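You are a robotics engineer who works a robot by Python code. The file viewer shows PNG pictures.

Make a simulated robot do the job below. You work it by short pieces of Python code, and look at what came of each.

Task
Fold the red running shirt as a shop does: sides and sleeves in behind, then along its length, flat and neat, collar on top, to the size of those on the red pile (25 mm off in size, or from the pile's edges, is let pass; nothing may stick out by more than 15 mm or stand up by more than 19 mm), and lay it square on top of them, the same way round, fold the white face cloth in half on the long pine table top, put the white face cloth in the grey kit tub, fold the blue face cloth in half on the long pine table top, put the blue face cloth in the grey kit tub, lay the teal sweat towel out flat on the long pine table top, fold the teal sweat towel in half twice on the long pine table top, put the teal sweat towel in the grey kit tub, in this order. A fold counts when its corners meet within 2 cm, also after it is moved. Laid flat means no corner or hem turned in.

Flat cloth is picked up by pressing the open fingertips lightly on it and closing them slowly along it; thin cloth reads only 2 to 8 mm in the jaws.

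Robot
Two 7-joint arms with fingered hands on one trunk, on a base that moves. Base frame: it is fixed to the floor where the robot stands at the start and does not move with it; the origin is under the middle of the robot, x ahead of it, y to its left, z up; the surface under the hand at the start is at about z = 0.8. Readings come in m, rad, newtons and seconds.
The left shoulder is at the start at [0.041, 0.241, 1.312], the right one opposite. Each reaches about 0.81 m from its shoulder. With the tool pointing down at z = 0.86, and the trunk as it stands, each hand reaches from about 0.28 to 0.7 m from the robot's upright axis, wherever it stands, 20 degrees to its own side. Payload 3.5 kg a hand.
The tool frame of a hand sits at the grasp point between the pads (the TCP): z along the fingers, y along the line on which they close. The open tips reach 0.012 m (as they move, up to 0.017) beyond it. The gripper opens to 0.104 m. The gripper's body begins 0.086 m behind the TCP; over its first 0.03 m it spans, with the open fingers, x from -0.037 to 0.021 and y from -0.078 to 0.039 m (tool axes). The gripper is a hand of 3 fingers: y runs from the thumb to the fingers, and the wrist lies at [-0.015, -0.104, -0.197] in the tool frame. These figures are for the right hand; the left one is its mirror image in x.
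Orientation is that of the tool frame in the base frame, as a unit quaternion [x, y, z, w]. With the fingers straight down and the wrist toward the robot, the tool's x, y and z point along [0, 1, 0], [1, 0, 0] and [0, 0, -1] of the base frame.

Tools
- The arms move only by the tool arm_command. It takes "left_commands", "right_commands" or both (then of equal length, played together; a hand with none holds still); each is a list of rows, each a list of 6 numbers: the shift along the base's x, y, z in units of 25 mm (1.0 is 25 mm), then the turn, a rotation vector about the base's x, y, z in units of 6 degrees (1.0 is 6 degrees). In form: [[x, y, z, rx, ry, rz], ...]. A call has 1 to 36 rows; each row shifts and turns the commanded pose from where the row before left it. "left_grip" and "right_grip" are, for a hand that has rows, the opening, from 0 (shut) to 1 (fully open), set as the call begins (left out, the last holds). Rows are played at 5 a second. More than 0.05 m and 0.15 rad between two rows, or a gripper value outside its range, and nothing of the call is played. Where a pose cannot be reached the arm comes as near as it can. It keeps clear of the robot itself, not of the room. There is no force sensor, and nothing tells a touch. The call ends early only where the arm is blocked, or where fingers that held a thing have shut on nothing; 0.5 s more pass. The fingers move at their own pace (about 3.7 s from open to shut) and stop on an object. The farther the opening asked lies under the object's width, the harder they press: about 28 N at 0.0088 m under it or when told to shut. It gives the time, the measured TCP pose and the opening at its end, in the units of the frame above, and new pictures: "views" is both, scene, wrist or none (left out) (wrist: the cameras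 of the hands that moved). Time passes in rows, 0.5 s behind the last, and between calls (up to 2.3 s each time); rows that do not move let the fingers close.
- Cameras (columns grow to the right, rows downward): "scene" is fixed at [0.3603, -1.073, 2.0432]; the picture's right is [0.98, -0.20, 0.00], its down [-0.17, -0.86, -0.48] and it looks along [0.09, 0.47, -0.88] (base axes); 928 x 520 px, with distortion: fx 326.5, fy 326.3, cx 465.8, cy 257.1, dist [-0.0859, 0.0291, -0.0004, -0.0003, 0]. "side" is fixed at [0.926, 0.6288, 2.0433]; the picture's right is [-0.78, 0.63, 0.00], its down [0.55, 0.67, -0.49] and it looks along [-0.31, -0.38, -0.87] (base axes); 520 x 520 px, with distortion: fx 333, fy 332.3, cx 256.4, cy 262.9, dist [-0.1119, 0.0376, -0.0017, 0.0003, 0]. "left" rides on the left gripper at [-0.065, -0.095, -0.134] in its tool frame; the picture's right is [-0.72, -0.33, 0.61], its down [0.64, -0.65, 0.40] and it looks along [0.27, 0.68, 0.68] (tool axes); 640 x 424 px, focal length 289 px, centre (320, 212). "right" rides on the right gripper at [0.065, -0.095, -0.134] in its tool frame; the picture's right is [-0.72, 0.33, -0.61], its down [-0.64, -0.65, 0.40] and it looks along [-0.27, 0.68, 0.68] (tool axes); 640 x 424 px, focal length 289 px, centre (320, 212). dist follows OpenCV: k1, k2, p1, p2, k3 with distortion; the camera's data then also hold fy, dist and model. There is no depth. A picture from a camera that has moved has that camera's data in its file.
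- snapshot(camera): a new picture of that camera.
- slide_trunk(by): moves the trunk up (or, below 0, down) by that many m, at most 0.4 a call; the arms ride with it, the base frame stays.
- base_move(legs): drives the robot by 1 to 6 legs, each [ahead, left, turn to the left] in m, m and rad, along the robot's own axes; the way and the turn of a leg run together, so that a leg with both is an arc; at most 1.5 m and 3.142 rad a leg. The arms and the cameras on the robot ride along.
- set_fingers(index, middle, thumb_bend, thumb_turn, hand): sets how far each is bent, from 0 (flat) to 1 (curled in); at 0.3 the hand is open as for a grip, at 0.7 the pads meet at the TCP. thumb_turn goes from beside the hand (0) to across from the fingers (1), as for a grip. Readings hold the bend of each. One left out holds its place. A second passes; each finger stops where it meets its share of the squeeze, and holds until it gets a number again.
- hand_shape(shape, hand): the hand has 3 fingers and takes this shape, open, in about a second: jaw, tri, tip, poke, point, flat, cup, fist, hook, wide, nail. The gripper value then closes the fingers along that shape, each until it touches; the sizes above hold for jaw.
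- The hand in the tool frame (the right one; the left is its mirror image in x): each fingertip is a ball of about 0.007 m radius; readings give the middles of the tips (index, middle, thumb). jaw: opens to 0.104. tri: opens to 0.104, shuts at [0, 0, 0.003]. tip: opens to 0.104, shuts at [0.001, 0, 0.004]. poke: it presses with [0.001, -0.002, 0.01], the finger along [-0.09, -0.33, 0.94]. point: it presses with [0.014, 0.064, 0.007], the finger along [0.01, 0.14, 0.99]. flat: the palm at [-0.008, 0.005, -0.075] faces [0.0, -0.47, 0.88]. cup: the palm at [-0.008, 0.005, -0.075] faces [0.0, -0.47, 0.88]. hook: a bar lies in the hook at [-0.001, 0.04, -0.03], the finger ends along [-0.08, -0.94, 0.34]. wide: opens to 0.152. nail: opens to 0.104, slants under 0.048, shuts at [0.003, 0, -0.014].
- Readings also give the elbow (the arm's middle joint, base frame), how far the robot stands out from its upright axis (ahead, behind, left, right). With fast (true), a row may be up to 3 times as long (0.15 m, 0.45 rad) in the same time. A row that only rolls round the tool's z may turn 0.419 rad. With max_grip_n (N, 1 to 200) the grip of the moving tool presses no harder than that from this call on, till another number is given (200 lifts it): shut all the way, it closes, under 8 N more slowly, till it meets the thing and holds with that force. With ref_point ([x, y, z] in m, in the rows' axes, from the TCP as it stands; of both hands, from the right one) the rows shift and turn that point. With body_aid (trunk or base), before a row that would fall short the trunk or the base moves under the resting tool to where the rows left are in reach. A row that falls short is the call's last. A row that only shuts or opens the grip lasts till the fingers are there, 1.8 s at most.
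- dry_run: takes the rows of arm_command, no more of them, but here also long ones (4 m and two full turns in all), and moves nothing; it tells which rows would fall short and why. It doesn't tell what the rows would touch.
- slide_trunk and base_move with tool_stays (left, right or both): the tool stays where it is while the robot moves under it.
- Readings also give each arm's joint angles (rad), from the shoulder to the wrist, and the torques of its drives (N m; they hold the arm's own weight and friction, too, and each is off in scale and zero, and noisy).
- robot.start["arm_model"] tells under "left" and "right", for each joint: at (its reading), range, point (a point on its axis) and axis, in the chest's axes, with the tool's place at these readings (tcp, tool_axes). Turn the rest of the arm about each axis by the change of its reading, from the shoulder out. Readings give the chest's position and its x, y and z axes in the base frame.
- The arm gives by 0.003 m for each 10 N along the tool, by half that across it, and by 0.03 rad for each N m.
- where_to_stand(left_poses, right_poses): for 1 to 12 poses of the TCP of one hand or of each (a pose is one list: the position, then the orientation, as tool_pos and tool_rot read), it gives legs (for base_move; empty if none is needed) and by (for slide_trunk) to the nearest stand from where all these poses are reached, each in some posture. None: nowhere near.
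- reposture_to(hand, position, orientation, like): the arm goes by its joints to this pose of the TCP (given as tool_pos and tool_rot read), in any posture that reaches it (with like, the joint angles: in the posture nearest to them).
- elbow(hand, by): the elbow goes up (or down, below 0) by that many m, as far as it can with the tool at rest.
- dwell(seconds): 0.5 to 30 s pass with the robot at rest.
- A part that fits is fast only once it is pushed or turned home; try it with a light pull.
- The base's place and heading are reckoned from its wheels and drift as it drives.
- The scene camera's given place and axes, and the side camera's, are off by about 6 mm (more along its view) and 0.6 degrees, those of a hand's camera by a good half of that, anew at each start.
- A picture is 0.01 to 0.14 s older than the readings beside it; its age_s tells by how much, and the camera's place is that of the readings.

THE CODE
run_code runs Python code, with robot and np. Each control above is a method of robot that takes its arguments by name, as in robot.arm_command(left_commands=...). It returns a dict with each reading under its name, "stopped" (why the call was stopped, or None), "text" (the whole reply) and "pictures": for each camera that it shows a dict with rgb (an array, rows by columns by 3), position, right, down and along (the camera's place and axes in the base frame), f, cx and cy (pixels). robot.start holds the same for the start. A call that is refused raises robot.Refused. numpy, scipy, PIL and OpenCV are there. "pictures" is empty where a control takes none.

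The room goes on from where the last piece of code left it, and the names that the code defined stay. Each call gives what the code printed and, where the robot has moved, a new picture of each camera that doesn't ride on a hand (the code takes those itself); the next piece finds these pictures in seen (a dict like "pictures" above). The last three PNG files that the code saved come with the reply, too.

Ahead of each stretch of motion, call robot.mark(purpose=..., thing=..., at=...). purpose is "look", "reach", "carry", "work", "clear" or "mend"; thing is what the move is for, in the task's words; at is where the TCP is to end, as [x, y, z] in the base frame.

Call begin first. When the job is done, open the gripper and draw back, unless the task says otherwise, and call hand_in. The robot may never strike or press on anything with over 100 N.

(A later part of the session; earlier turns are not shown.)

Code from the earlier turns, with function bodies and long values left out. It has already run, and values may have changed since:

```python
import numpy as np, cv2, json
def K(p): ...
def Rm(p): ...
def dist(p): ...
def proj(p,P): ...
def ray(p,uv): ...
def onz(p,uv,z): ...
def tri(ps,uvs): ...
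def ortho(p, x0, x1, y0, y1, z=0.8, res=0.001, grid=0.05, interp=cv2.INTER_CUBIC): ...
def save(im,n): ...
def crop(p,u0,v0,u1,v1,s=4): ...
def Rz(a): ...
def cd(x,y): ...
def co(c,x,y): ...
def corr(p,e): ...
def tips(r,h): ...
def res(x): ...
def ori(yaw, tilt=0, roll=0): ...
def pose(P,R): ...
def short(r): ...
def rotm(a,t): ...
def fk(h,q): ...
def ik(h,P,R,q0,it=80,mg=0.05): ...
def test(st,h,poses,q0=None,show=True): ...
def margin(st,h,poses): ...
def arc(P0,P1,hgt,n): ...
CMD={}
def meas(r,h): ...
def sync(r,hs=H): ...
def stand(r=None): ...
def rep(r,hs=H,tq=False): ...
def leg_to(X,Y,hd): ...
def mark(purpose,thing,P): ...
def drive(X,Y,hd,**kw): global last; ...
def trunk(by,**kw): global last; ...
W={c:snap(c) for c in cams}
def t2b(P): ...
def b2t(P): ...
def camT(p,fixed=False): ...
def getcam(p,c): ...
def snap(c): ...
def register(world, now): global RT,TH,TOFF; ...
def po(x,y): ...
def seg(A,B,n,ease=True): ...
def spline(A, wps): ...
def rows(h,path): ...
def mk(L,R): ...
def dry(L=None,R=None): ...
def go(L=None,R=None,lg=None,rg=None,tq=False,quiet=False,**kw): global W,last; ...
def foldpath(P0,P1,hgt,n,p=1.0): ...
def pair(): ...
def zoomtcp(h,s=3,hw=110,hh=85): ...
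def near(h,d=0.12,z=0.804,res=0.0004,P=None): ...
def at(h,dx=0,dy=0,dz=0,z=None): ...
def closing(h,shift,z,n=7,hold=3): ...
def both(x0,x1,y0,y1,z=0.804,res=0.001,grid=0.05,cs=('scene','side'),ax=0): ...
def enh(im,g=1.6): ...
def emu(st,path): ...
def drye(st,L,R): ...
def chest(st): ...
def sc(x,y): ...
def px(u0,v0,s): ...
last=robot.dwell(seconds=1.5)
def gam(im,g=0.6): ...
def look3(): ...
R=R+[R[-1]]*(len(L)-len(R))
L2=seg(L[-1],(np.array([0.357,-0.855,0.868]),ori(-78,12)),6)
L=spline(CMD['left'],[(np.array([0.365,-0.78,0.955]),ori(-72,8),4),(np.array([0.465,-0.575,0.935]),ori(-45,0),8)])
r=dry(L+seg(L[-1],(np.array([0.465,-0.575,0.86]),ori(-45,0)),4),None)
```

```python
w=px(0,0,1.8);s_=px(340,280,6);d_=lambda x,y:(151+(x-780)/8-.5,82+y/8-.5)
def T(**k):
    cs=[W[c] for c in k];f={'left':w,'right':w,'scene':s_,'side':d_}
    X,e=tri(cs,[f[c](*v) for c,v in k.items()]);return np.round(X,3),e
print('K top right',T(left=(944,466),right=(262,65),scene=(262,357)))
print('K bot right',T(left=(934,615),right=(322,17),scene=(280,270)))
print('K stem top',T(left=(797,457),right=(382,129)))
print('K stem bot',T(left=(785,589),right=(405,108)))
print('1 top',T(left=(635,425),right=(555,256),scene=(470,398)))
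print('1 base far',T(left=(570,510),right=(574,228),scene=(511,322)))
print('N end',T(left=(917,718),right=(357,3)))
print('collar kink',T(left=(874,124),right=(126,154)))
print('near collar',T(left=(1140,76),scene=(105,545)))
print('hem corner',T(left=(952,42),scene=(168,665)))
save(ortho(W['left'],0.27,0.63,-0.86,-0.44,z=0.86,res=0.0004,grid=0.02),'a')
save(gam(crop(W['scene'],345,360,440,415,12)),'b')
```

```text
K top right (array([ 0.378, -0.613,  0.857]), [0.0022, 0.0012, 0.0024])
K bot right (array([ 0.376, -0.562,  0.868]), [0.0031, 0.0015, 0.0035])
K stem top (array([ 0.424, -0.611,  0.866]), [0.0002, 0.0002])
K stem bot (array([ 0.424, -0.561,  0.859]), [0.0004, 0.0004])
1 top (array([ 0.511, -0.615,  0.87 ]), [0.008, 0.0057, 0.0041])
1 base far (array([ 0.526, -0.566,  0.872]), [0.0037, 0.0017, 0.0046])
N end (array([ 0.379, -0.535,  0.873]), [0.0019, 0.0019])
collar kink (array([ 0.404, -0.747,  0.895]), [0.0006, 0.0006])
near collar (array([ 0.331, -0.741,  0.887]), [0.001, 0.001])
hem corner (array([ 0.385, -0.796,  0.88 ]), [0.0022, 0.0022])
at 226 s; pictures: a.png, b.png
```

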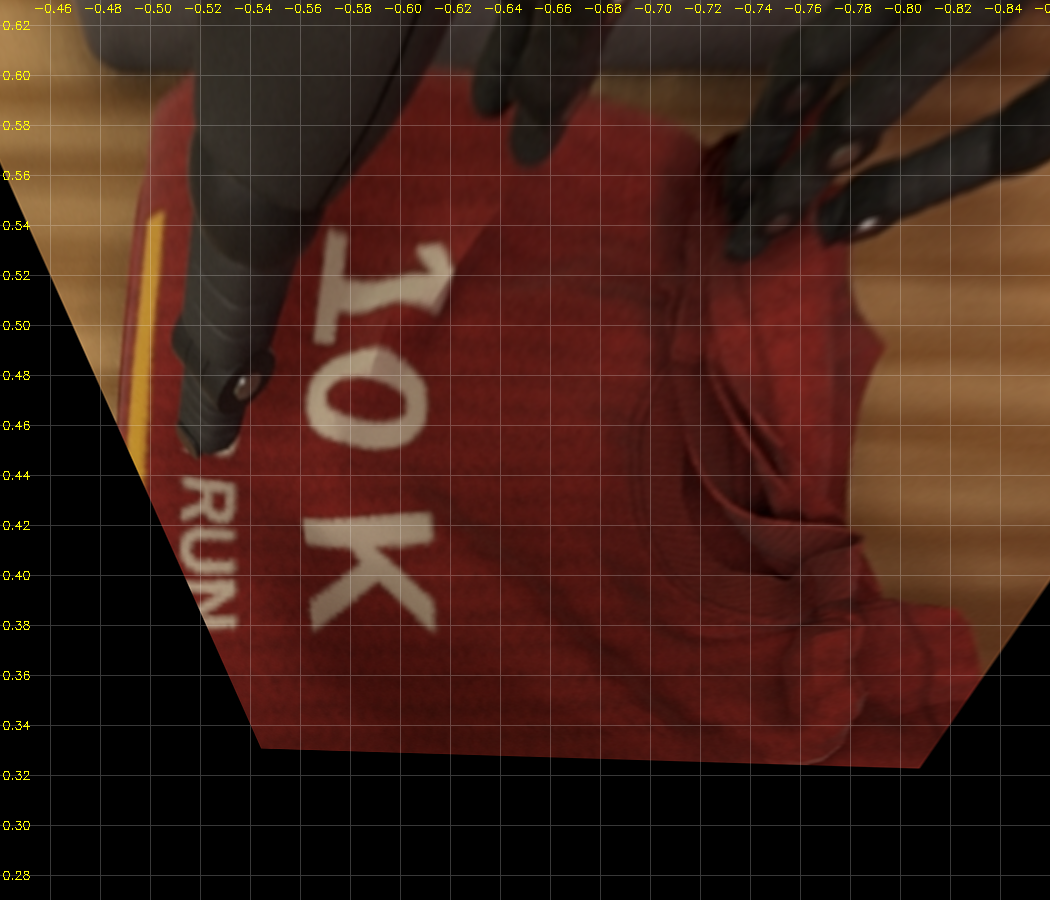

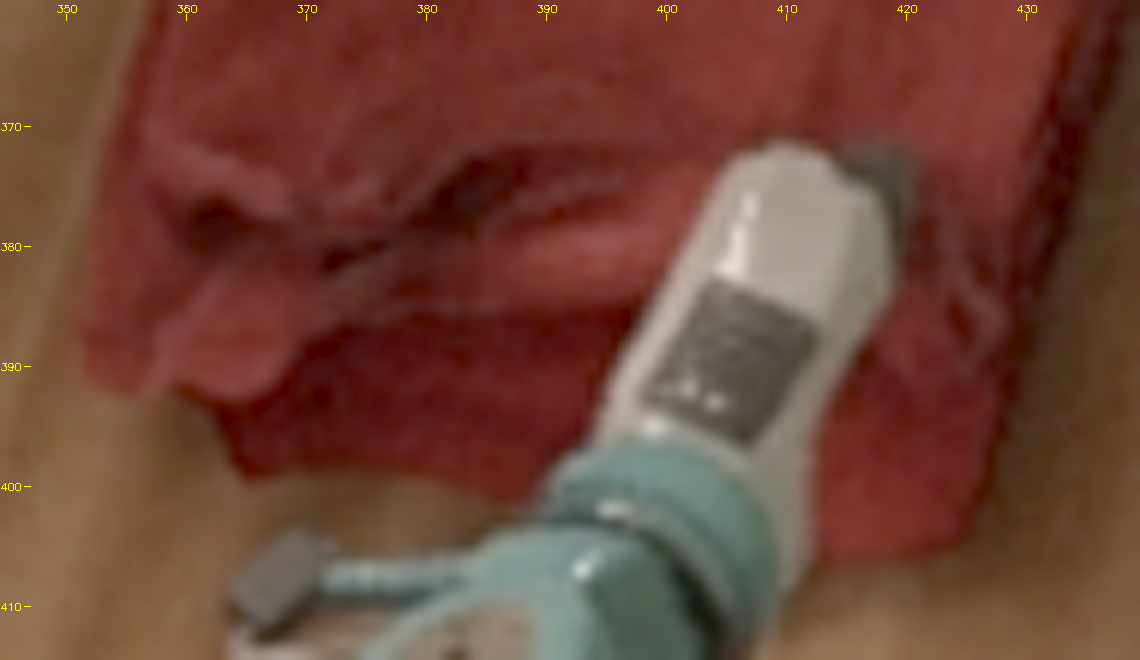

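```python
L=seg(CMD['left'],(np.array([0.467,-0.578,0.8625]),ori(-45,0)),6)
mark('work','red running shirt',L[-1][0])
go(L,None,tq=True,views='both');W['side']=snap('side');W['right']=snap('right')
look3()
```

```text
t 227.4 stopped None stand [ 9.000e-03 -5.940e-01  9.381e+00 -1.210e-01]
  left [ 0.4663 -0.5788  0.863 ] d(mm) [-0.7 -0.8  0.5] drot [-0.2  0.  -0.1] w 0.1027 tipz [0.8514 0.8524 0.8536] q [ 1.32  0.31 -1.54  1.75  0.85 -0.98  0.59]
    tq [16.56, -1.09, 6.81, 2.27, -0.33, 0.53, 0.22] tips [[-0.0057, 0.0559, 0.0047], [0.0107, 0.0591, 0.0037], [0.0, -0.0601, 0.0023]] bend [0.31, 0.3, 0.3, 0.97]
at 228 s; pictures: scene, side, a.png, b.png, c.png
```

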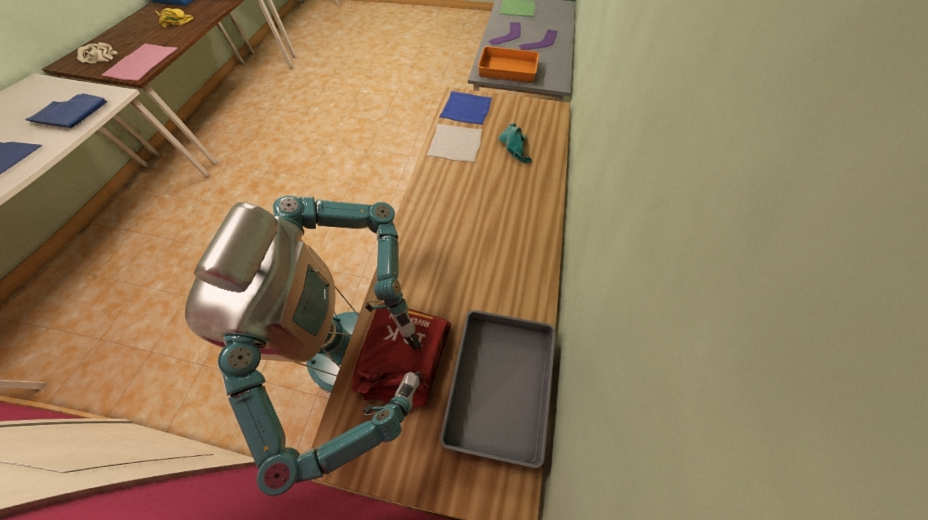

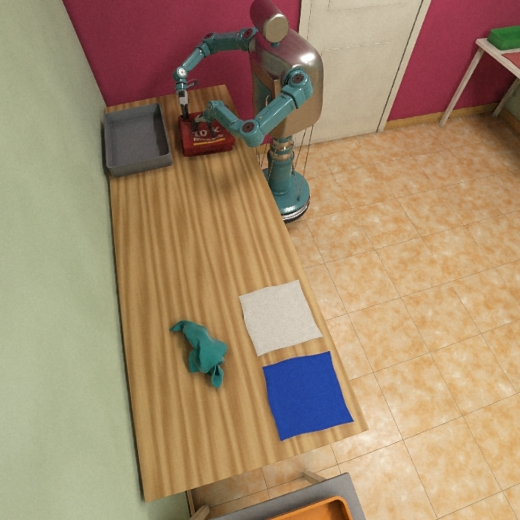

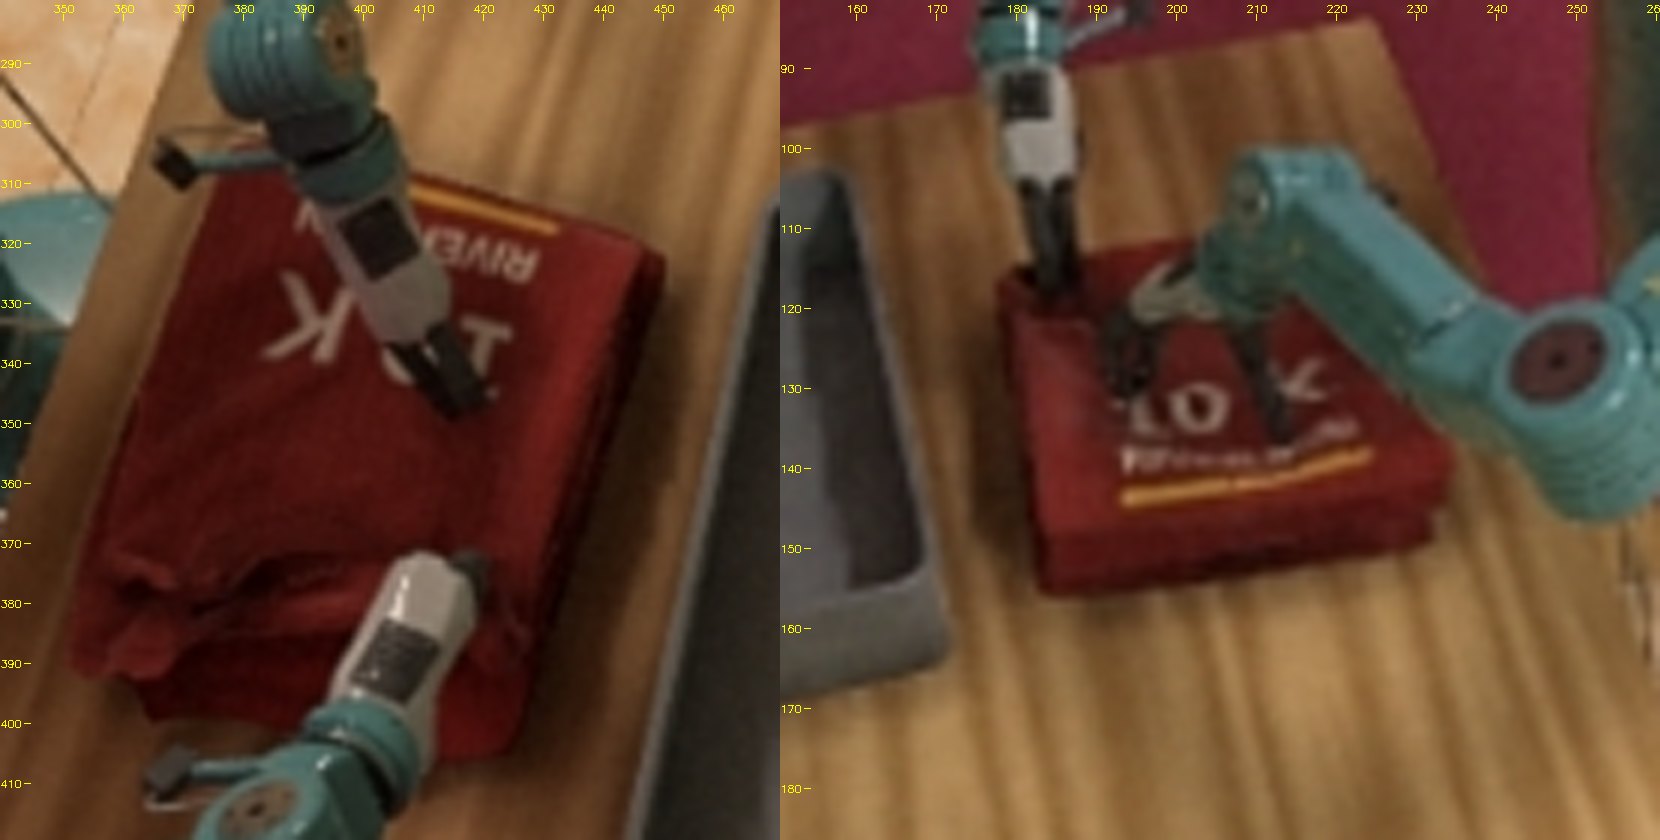

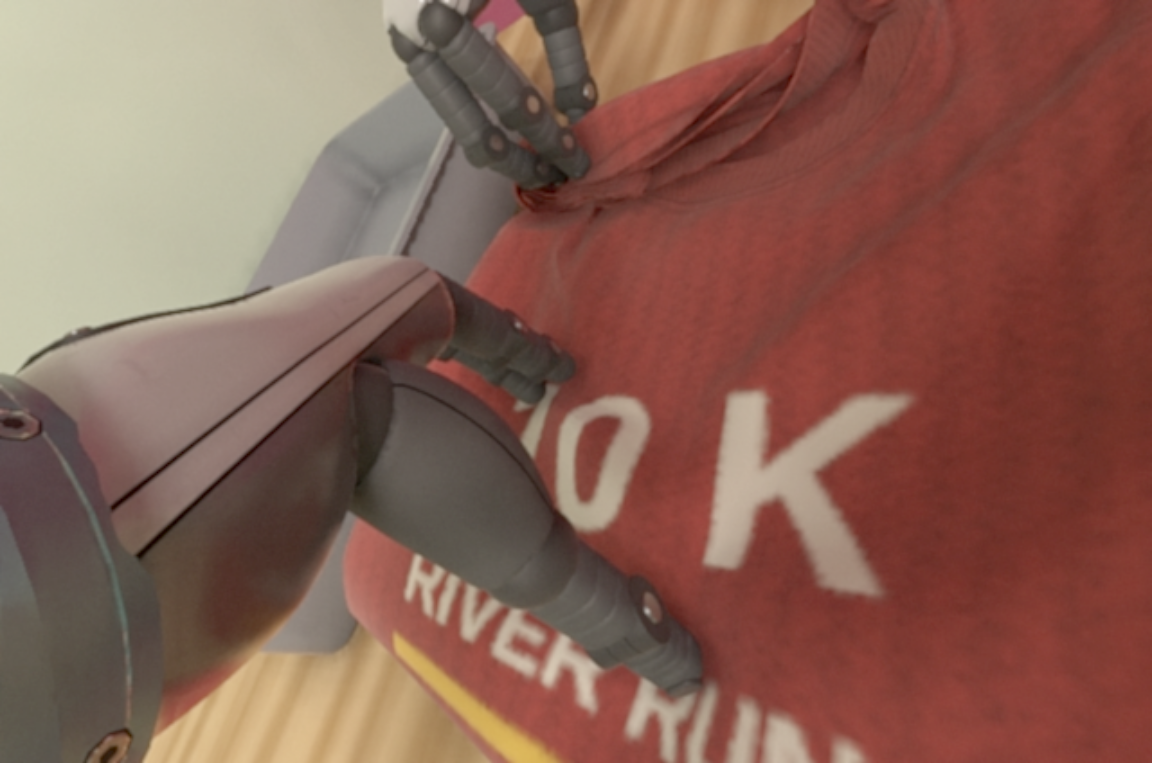

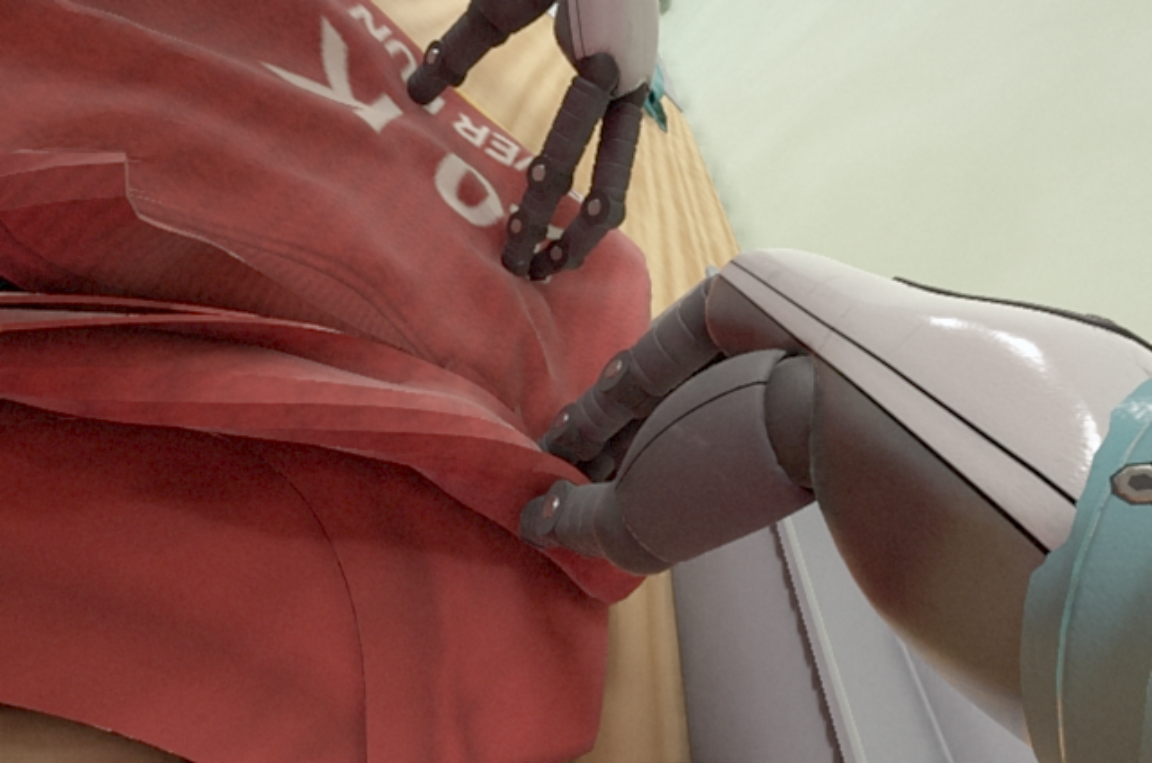

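```python
L=seg(CMD['left'],at('left',z=0.8575),2)
go(L,None,tq=True)
```

```text
t 228.6 stopped None stand [ 9.000e-03 -5.940e-01  9.381e+00 -1.210e-01]
  left [ 0.4664 -0.5781  0.8587] d(mm) [-0.6 -0.1  1.2] drot [-0.4 -0.3 -0.1] w 0.1027 tipz [0.8474 0.8484 0.8489] q [ 1.31  0.31 -1.55  1.75  0.83 -0.97  0.59]
    tq [14.36, -0.31, 5.25, 2.16, -0.08, 0.18, 0.17] tips [[-0.0057, 0.0559, 0.0047], [0.0107, 0.0591, 0.0037], [0.0, -0.0601, 0.0023]] bend [0.32, 0.3, 0.3, 0.97]
at 229 s; pictures: scene, side
```

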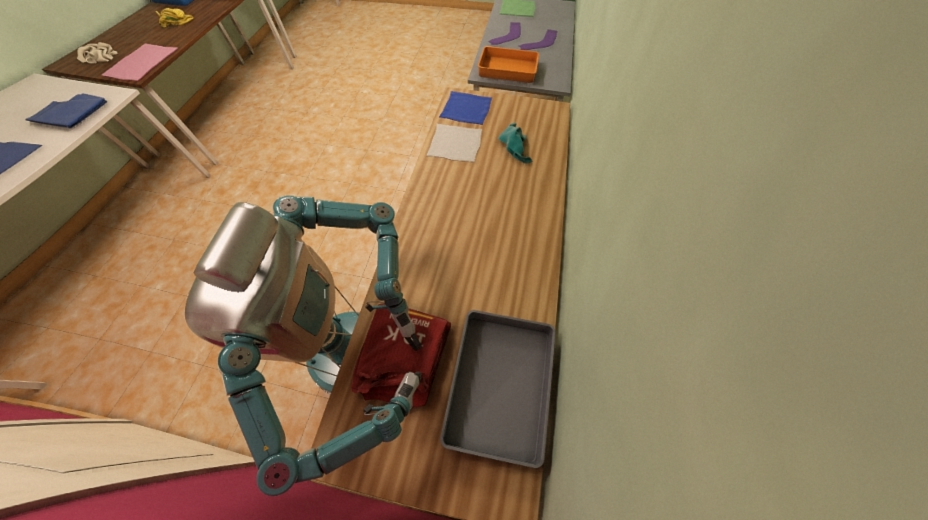

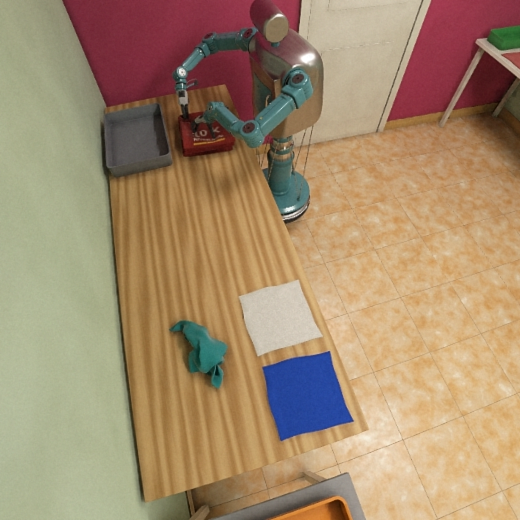

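```python
R=spline(CMD['right'],[(np.array([0.532,-0.742,0.871]),ori(78,8),2),(np.array([0.530,-0.744,0.8695]),ori(80,-6),6)])
r=dry(None,R+seg(R[-1],(np.array([0.526,-0.875,0.8675]),ori(82,-6)),8))
if 'fall short' not in r['text']:
    mark('work','red running shirt',R[-1][0])
    go(None,R,rg=0.5,views='both');W['side']=snap('side');W['left']=snap('left')
    look3()
```

```text
every row is in reach
right fingertips at the last pose, as now bent (base frame): [[0.142, -1.003, 0.863], [0.154, -1.009, 0.862], [0.138, -1.024, 0.865]]
t 231.3 stopped None stand [ 9.000e-03 -5.940e-01  9.381e+00 -1.220e-01]
  right [ 0.5298 -0.7437  0.8703] d(mm) [-0.2  0.3  0.8] drot [ 0.1 -0.2 -0. ] w 0.0517 tipz [0.8559 0.8562 0.8639] q [ 1.3   0.98 -1.38  1.69  1.64 -0.99 -0.64]
at 233 s; pictures: scene, side, a.png, b.png, c.png
```

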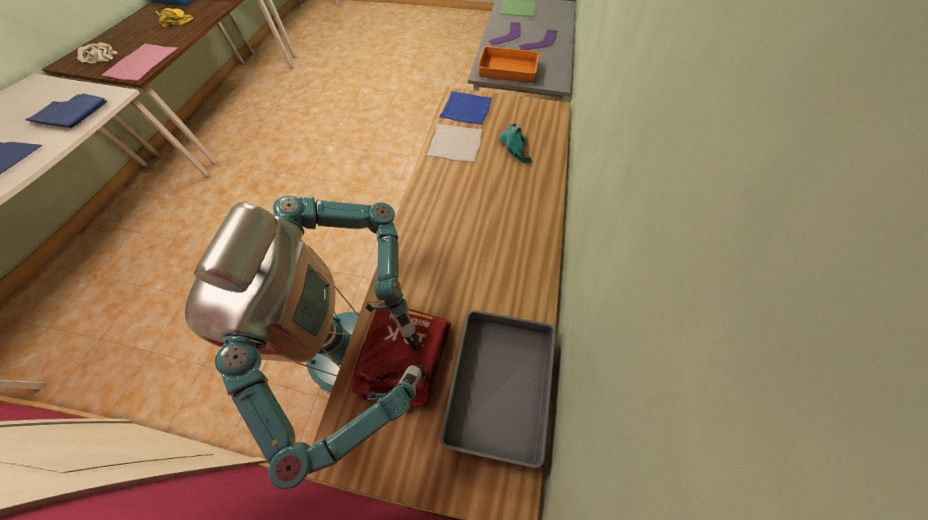

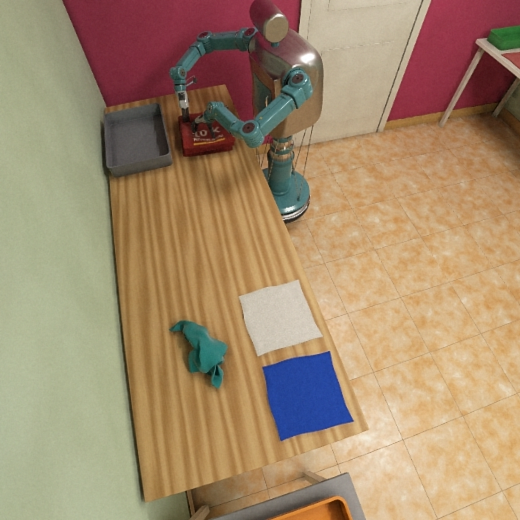

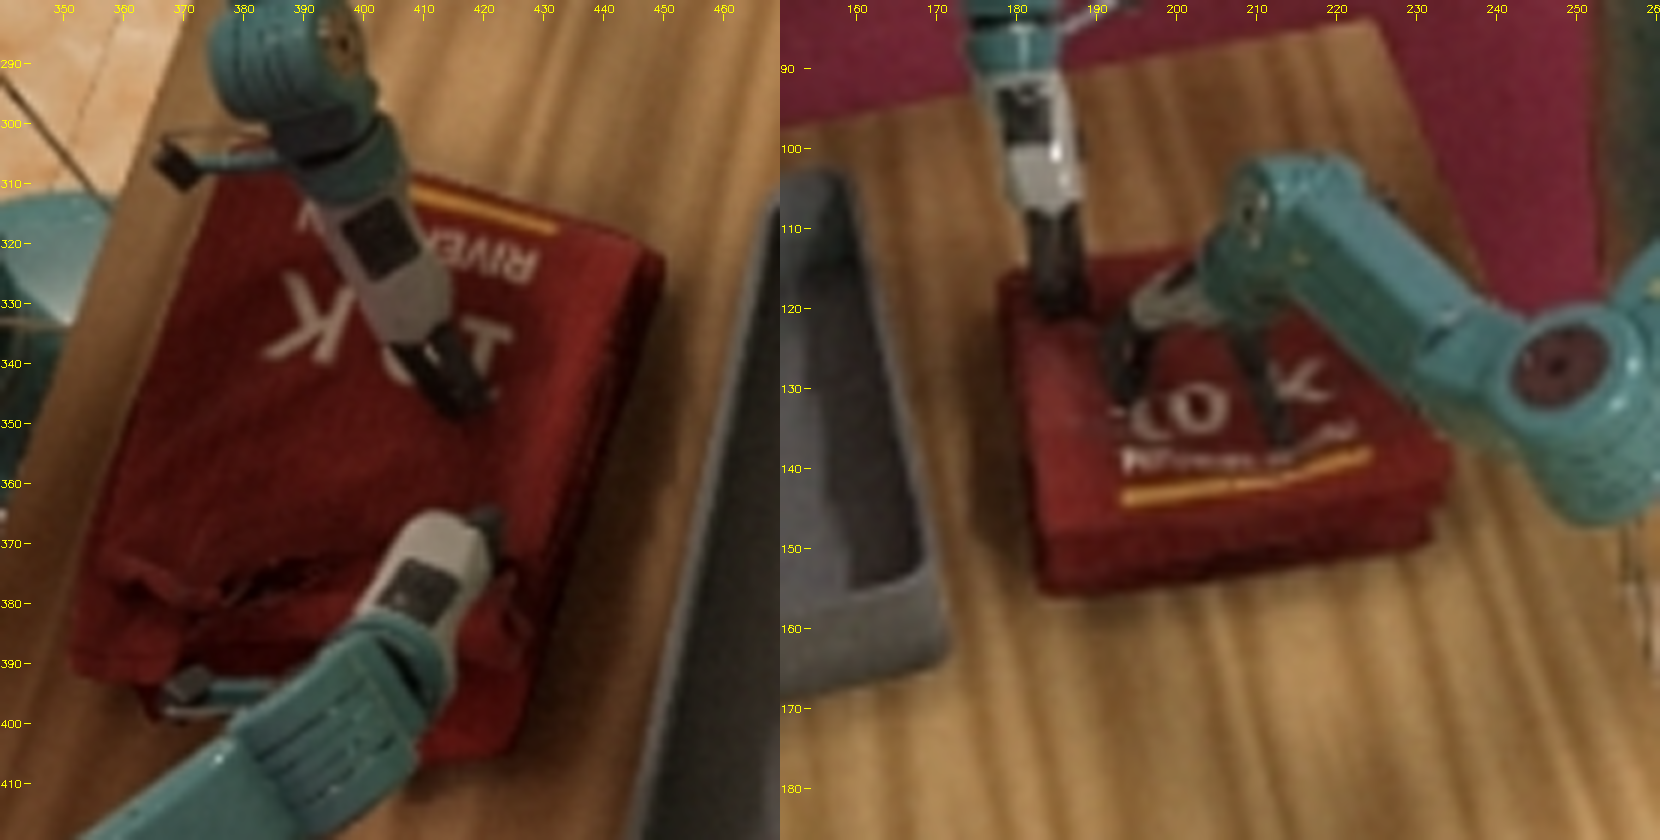

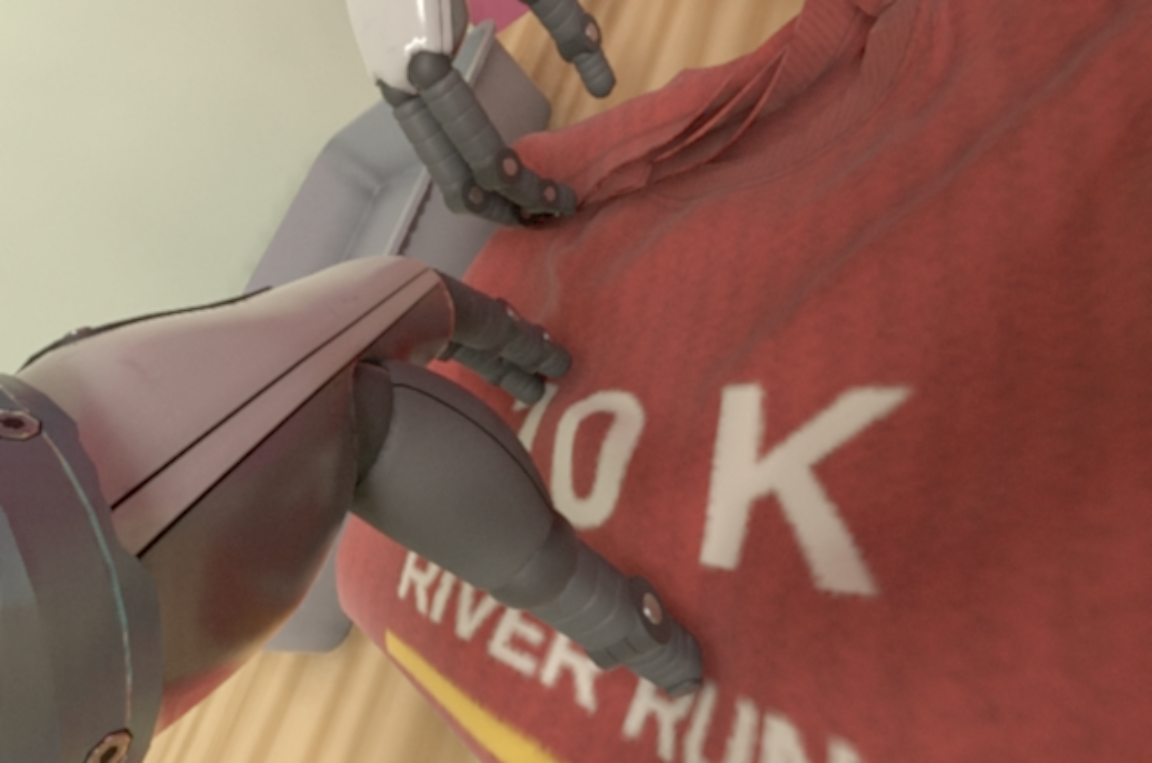

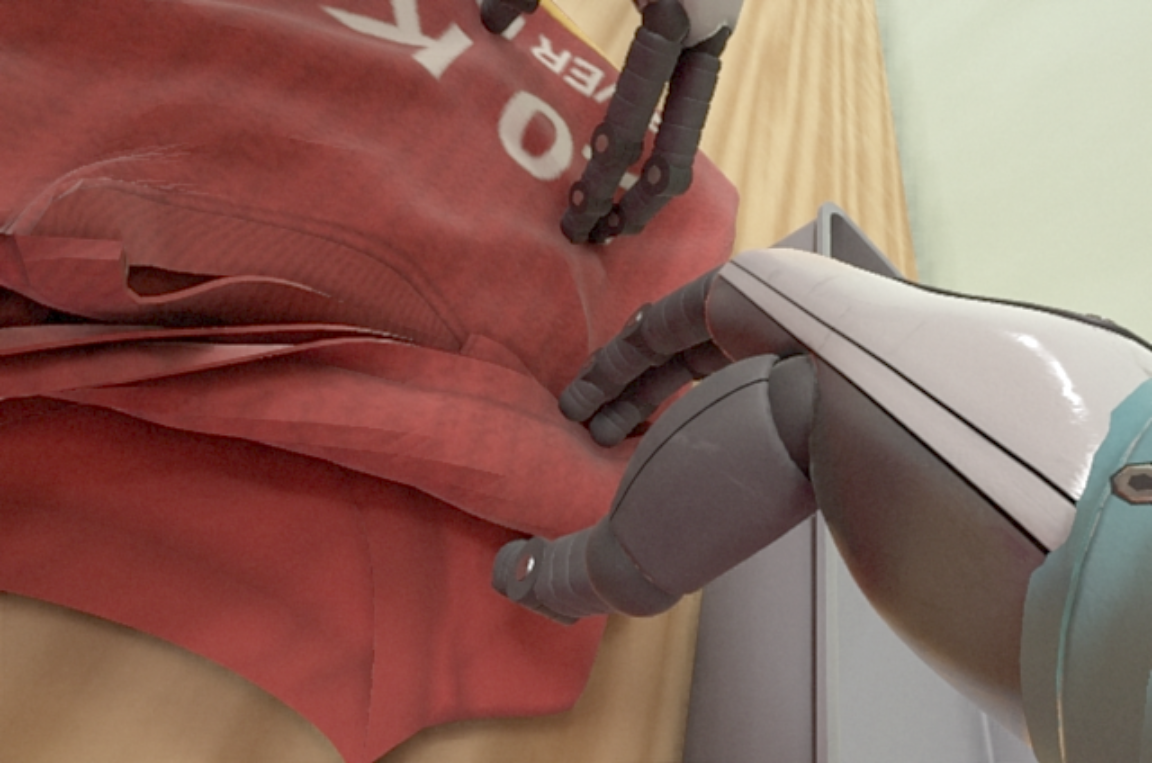

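```python
print('collar tip',T(left=(650,164),right=(470,335)))
print('kink',T(left=(797,22),right=(125,243)))
def tipsT(h,r=None):
    r=r or last
    P,Rm=meas(r,h)[:2]
    ks=[k for k in r if 'tip' in k and h in k]
    return ks
print([k for k in last.keys()])
save(gam(ortho(W['right'],0.38,0.62,-0.86,-0.60,z=0.858,res=0.00025,grid=0.02)),'a')
save(gam(crop(W['left'],250,0,470,150,5)),'b')
```

```text
collar tip (array([ 0.48 , -0.712,  0.866]), [0.0019, 0.0019])
kink (array([ 0.41 , -0.746,  0.879]), [0.0085, 0.0085])
['stopped', 'text', 'time', 'left_tool_pos', 'left_tool_rot', 'left_grip_width', 'left_shape', 'left_bend', 'left_fingertips', 'left_joint angles', 'left_joint torques', 'left_elbow', 'right_tool_pos', 'right_tool_rot', 'right_grip_width', 'right_shape', 'right_bend', 'right_fingertips', 'right_joint angles', 'right_joint torques', 'right_elbow', "right joints allow a turn about the tool's z of", 'trunk travel left (down, up)', 'robot x, y, heading', 'stands out', 'chest position', 'chest axes', 'pictures']
at 233 s; pictures: a.png, b.png
```

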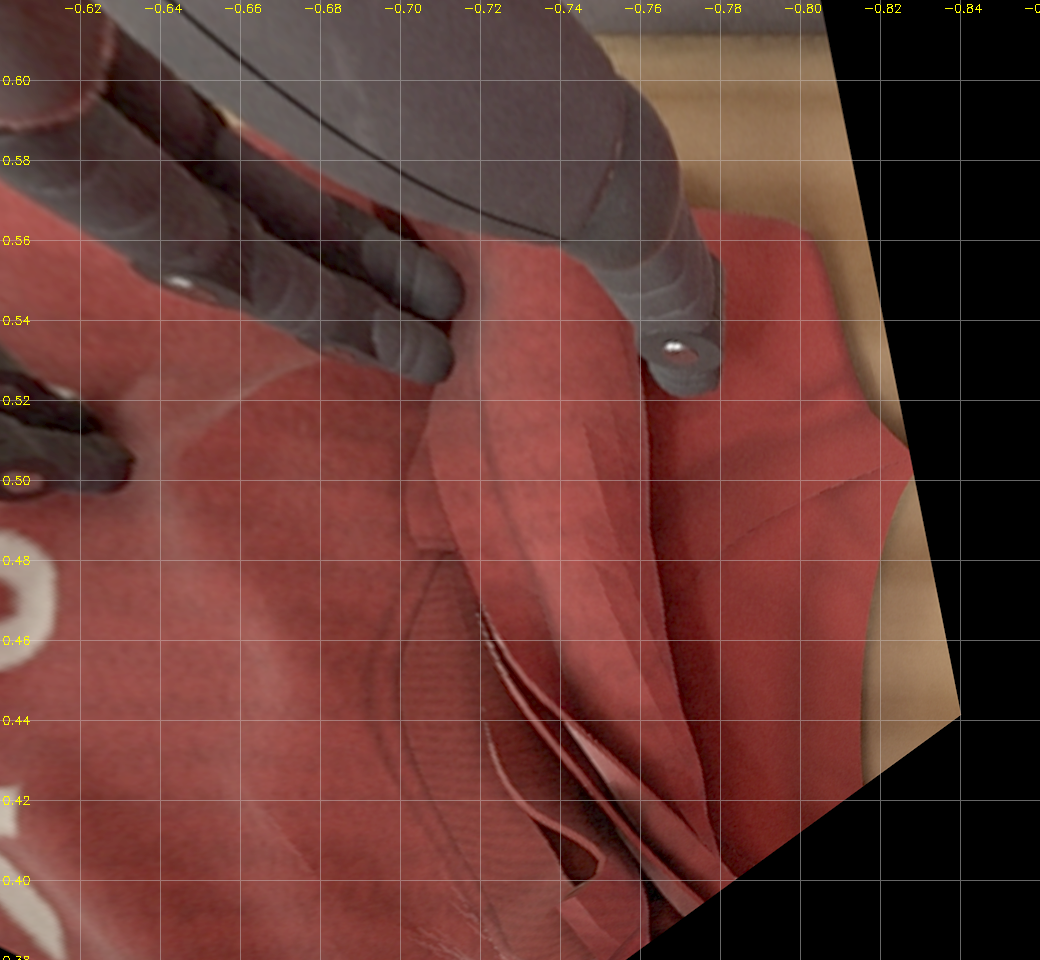

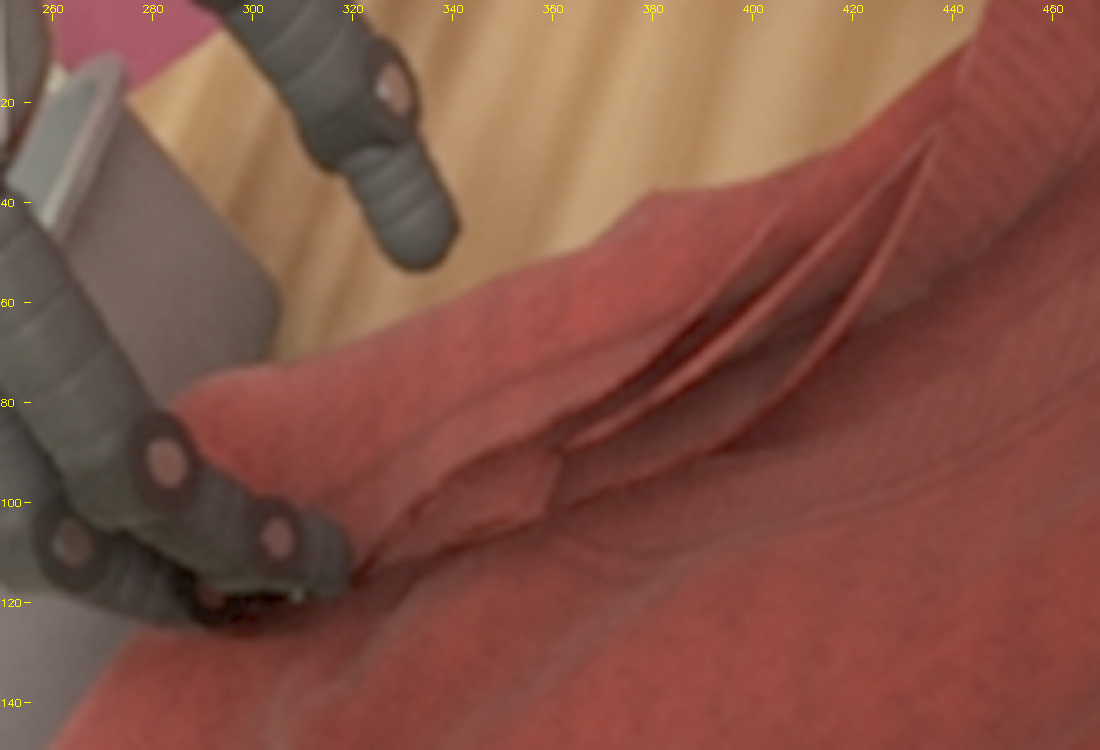

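```python
R=spline(CMD['right'],[(np.array([0.521,-0.740,0.8735]),ori(82,-6),5),(np.array([0.516,-0.740,0.8672]),ori(84,-6),3)])
R+=seg(R[-1],(np.array([0.514,-0.81,0.8682]),ori(84,-6)),8)
r=dry(None,R+seg(R[-1],(np.array([0.512,-0.90,0.8675]),ori(84,-6)),8))
if 'fall short' not in r['text']:
    mark('work','red running shirt',R[-1][0])
    go(None,R,rg=0.9,views='both');W['side']=snap('side');W['left']=snap('left')
    look3()
```

```text
every row is in reach
right fingertips at the last pose, as now bent (base frame): [[0.133, -0.996, 0.86], [0.148, -1.004, 0.86], [0.107, -1.057, 0.868]]
t 236.4 stopped None stand [ 9.000e-03 -5.940e-01  9.381e+00 -1.220e-01]
  right [ 0.5137 -0.8104  0.8688] d(mm) [-0.3 -0.4  0.6] drot [ 0.1 -0.1  0. ] w 0.0949 tipz [0.8526 0.8523 0.8639] q [ 1.24  1.14 -1.33  1.7   1.77 -1.03 -0.89]
at 238 s; pictures: scene, side, a.png, b.png, c.png
```

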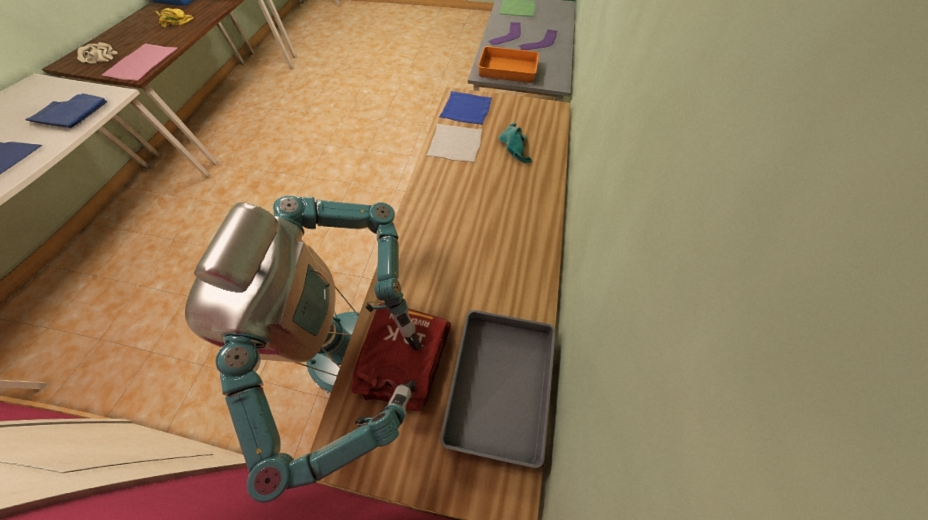

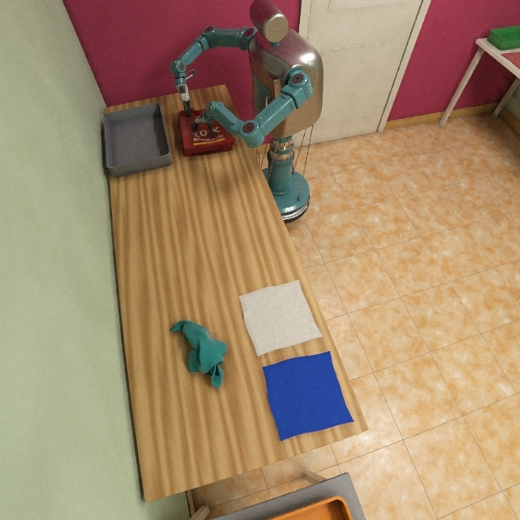

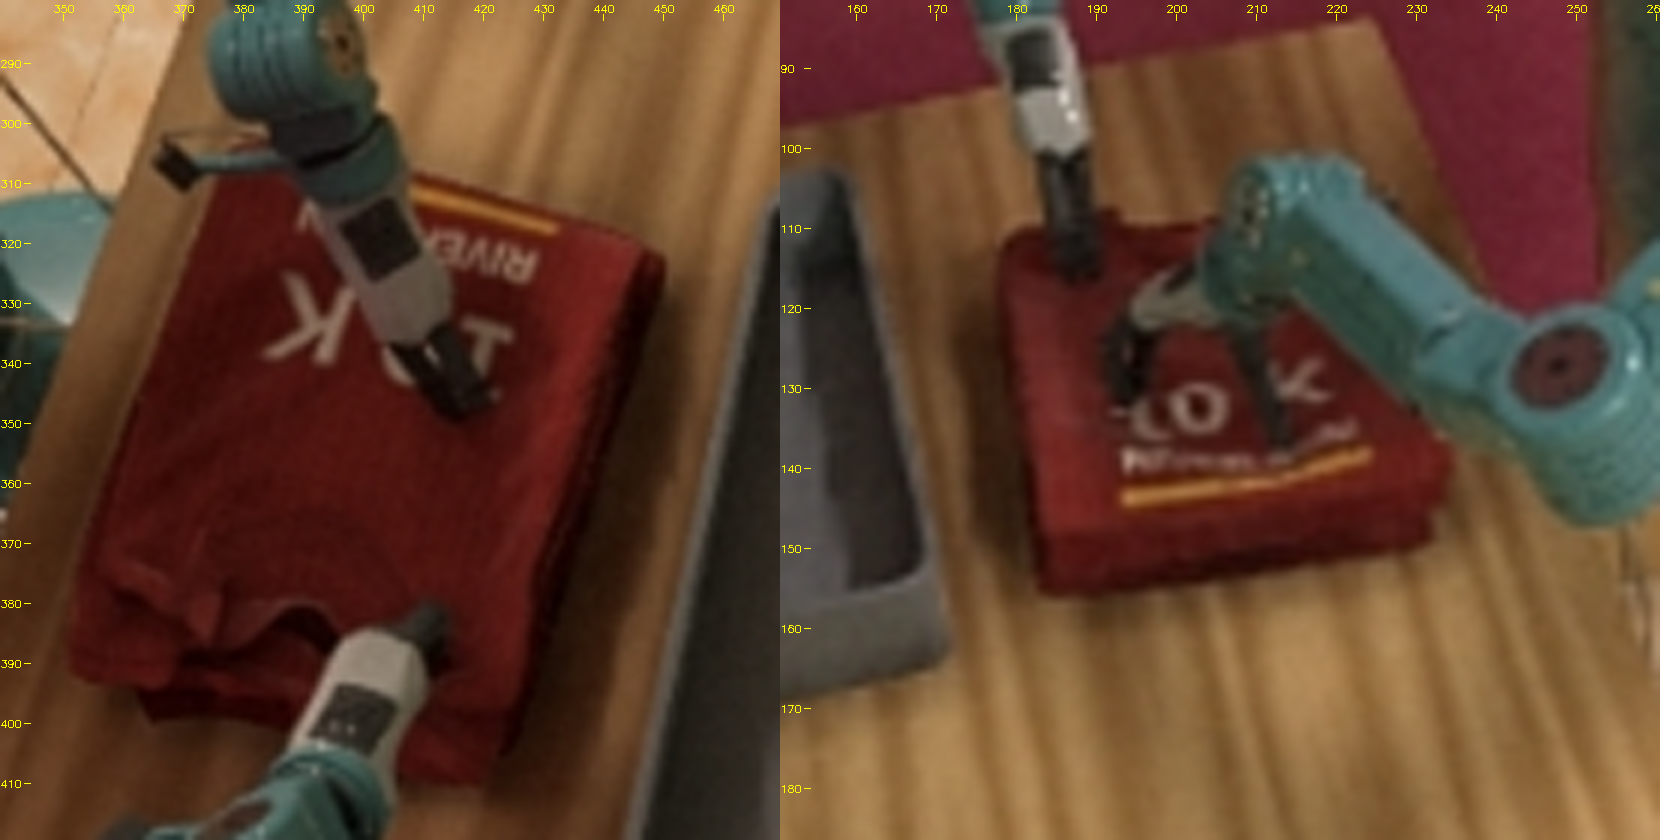

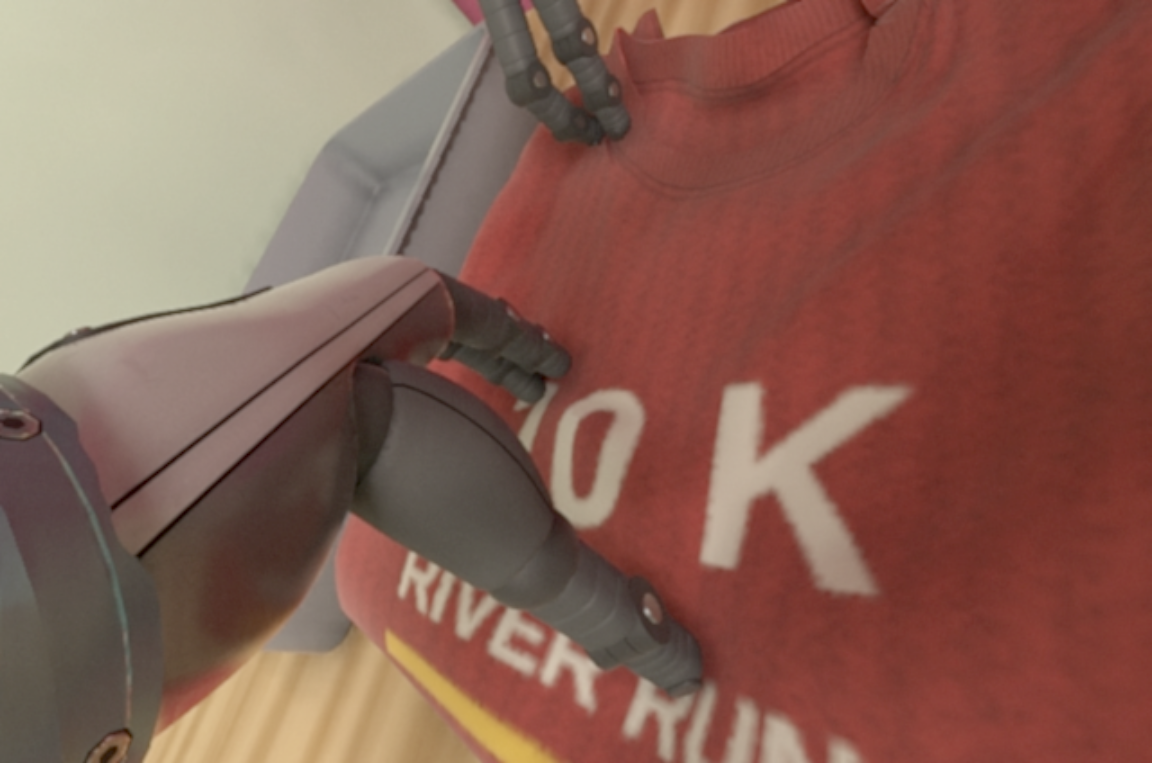

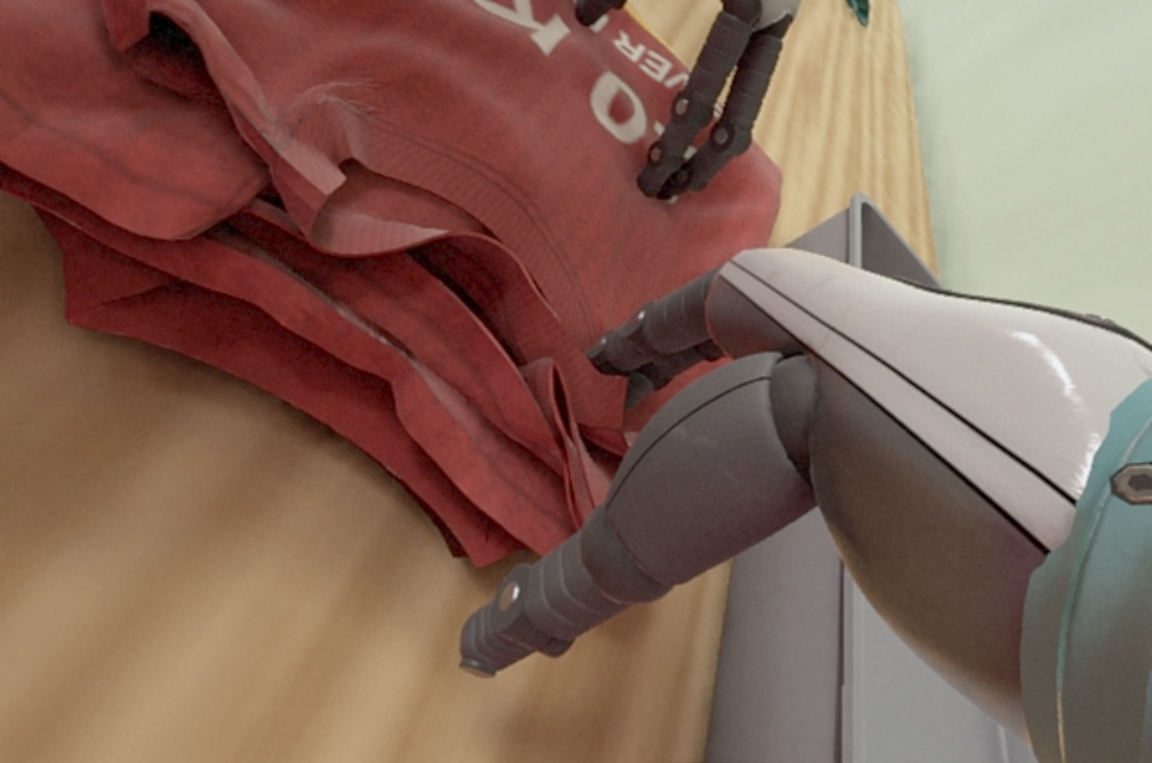

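```python
R=spline(CMD['right'],[(np.array([0.508,-0.85,0.866]),ori(84,-6),4),(np.array([0.505,-0.895,0.863]),ori(84,-6),4),(np.array([0.495,-0.895,0.93]),ori(84,-6),4)])
r=dry(None,R)
if 'fall short' not in r['text']:
    mark('work','red running shirt',R[-1][0])
    go(None,R,views='both');W['side']=snap('side');W['left']=snap('left')
    look3()
```

```text
every row is in reach
right fingertips at the last pose, as now bent (base frame): [[0.129, -0.966, 0.92], [0.144, -0.974, 0.92], [0.083, -1.064, 0.933]]
t 245.2 stopped None stand [ 9.000e-03 -5.940e-01  9.381e+00 -1.220e-01]
  right [ 0.4947 -0.8939  0.9302] d(mm) [-0.3  1.1  0.2] drot [-0.  0. -0.] w 0.0949 tipz [0.9139 0.9136 0.9254] q [ 1.3   1.37 -1.26  1.73  1.94 -1.2  -1.05]
at 246 s; pictures: scene, side, a.png, b.png, c.png
```

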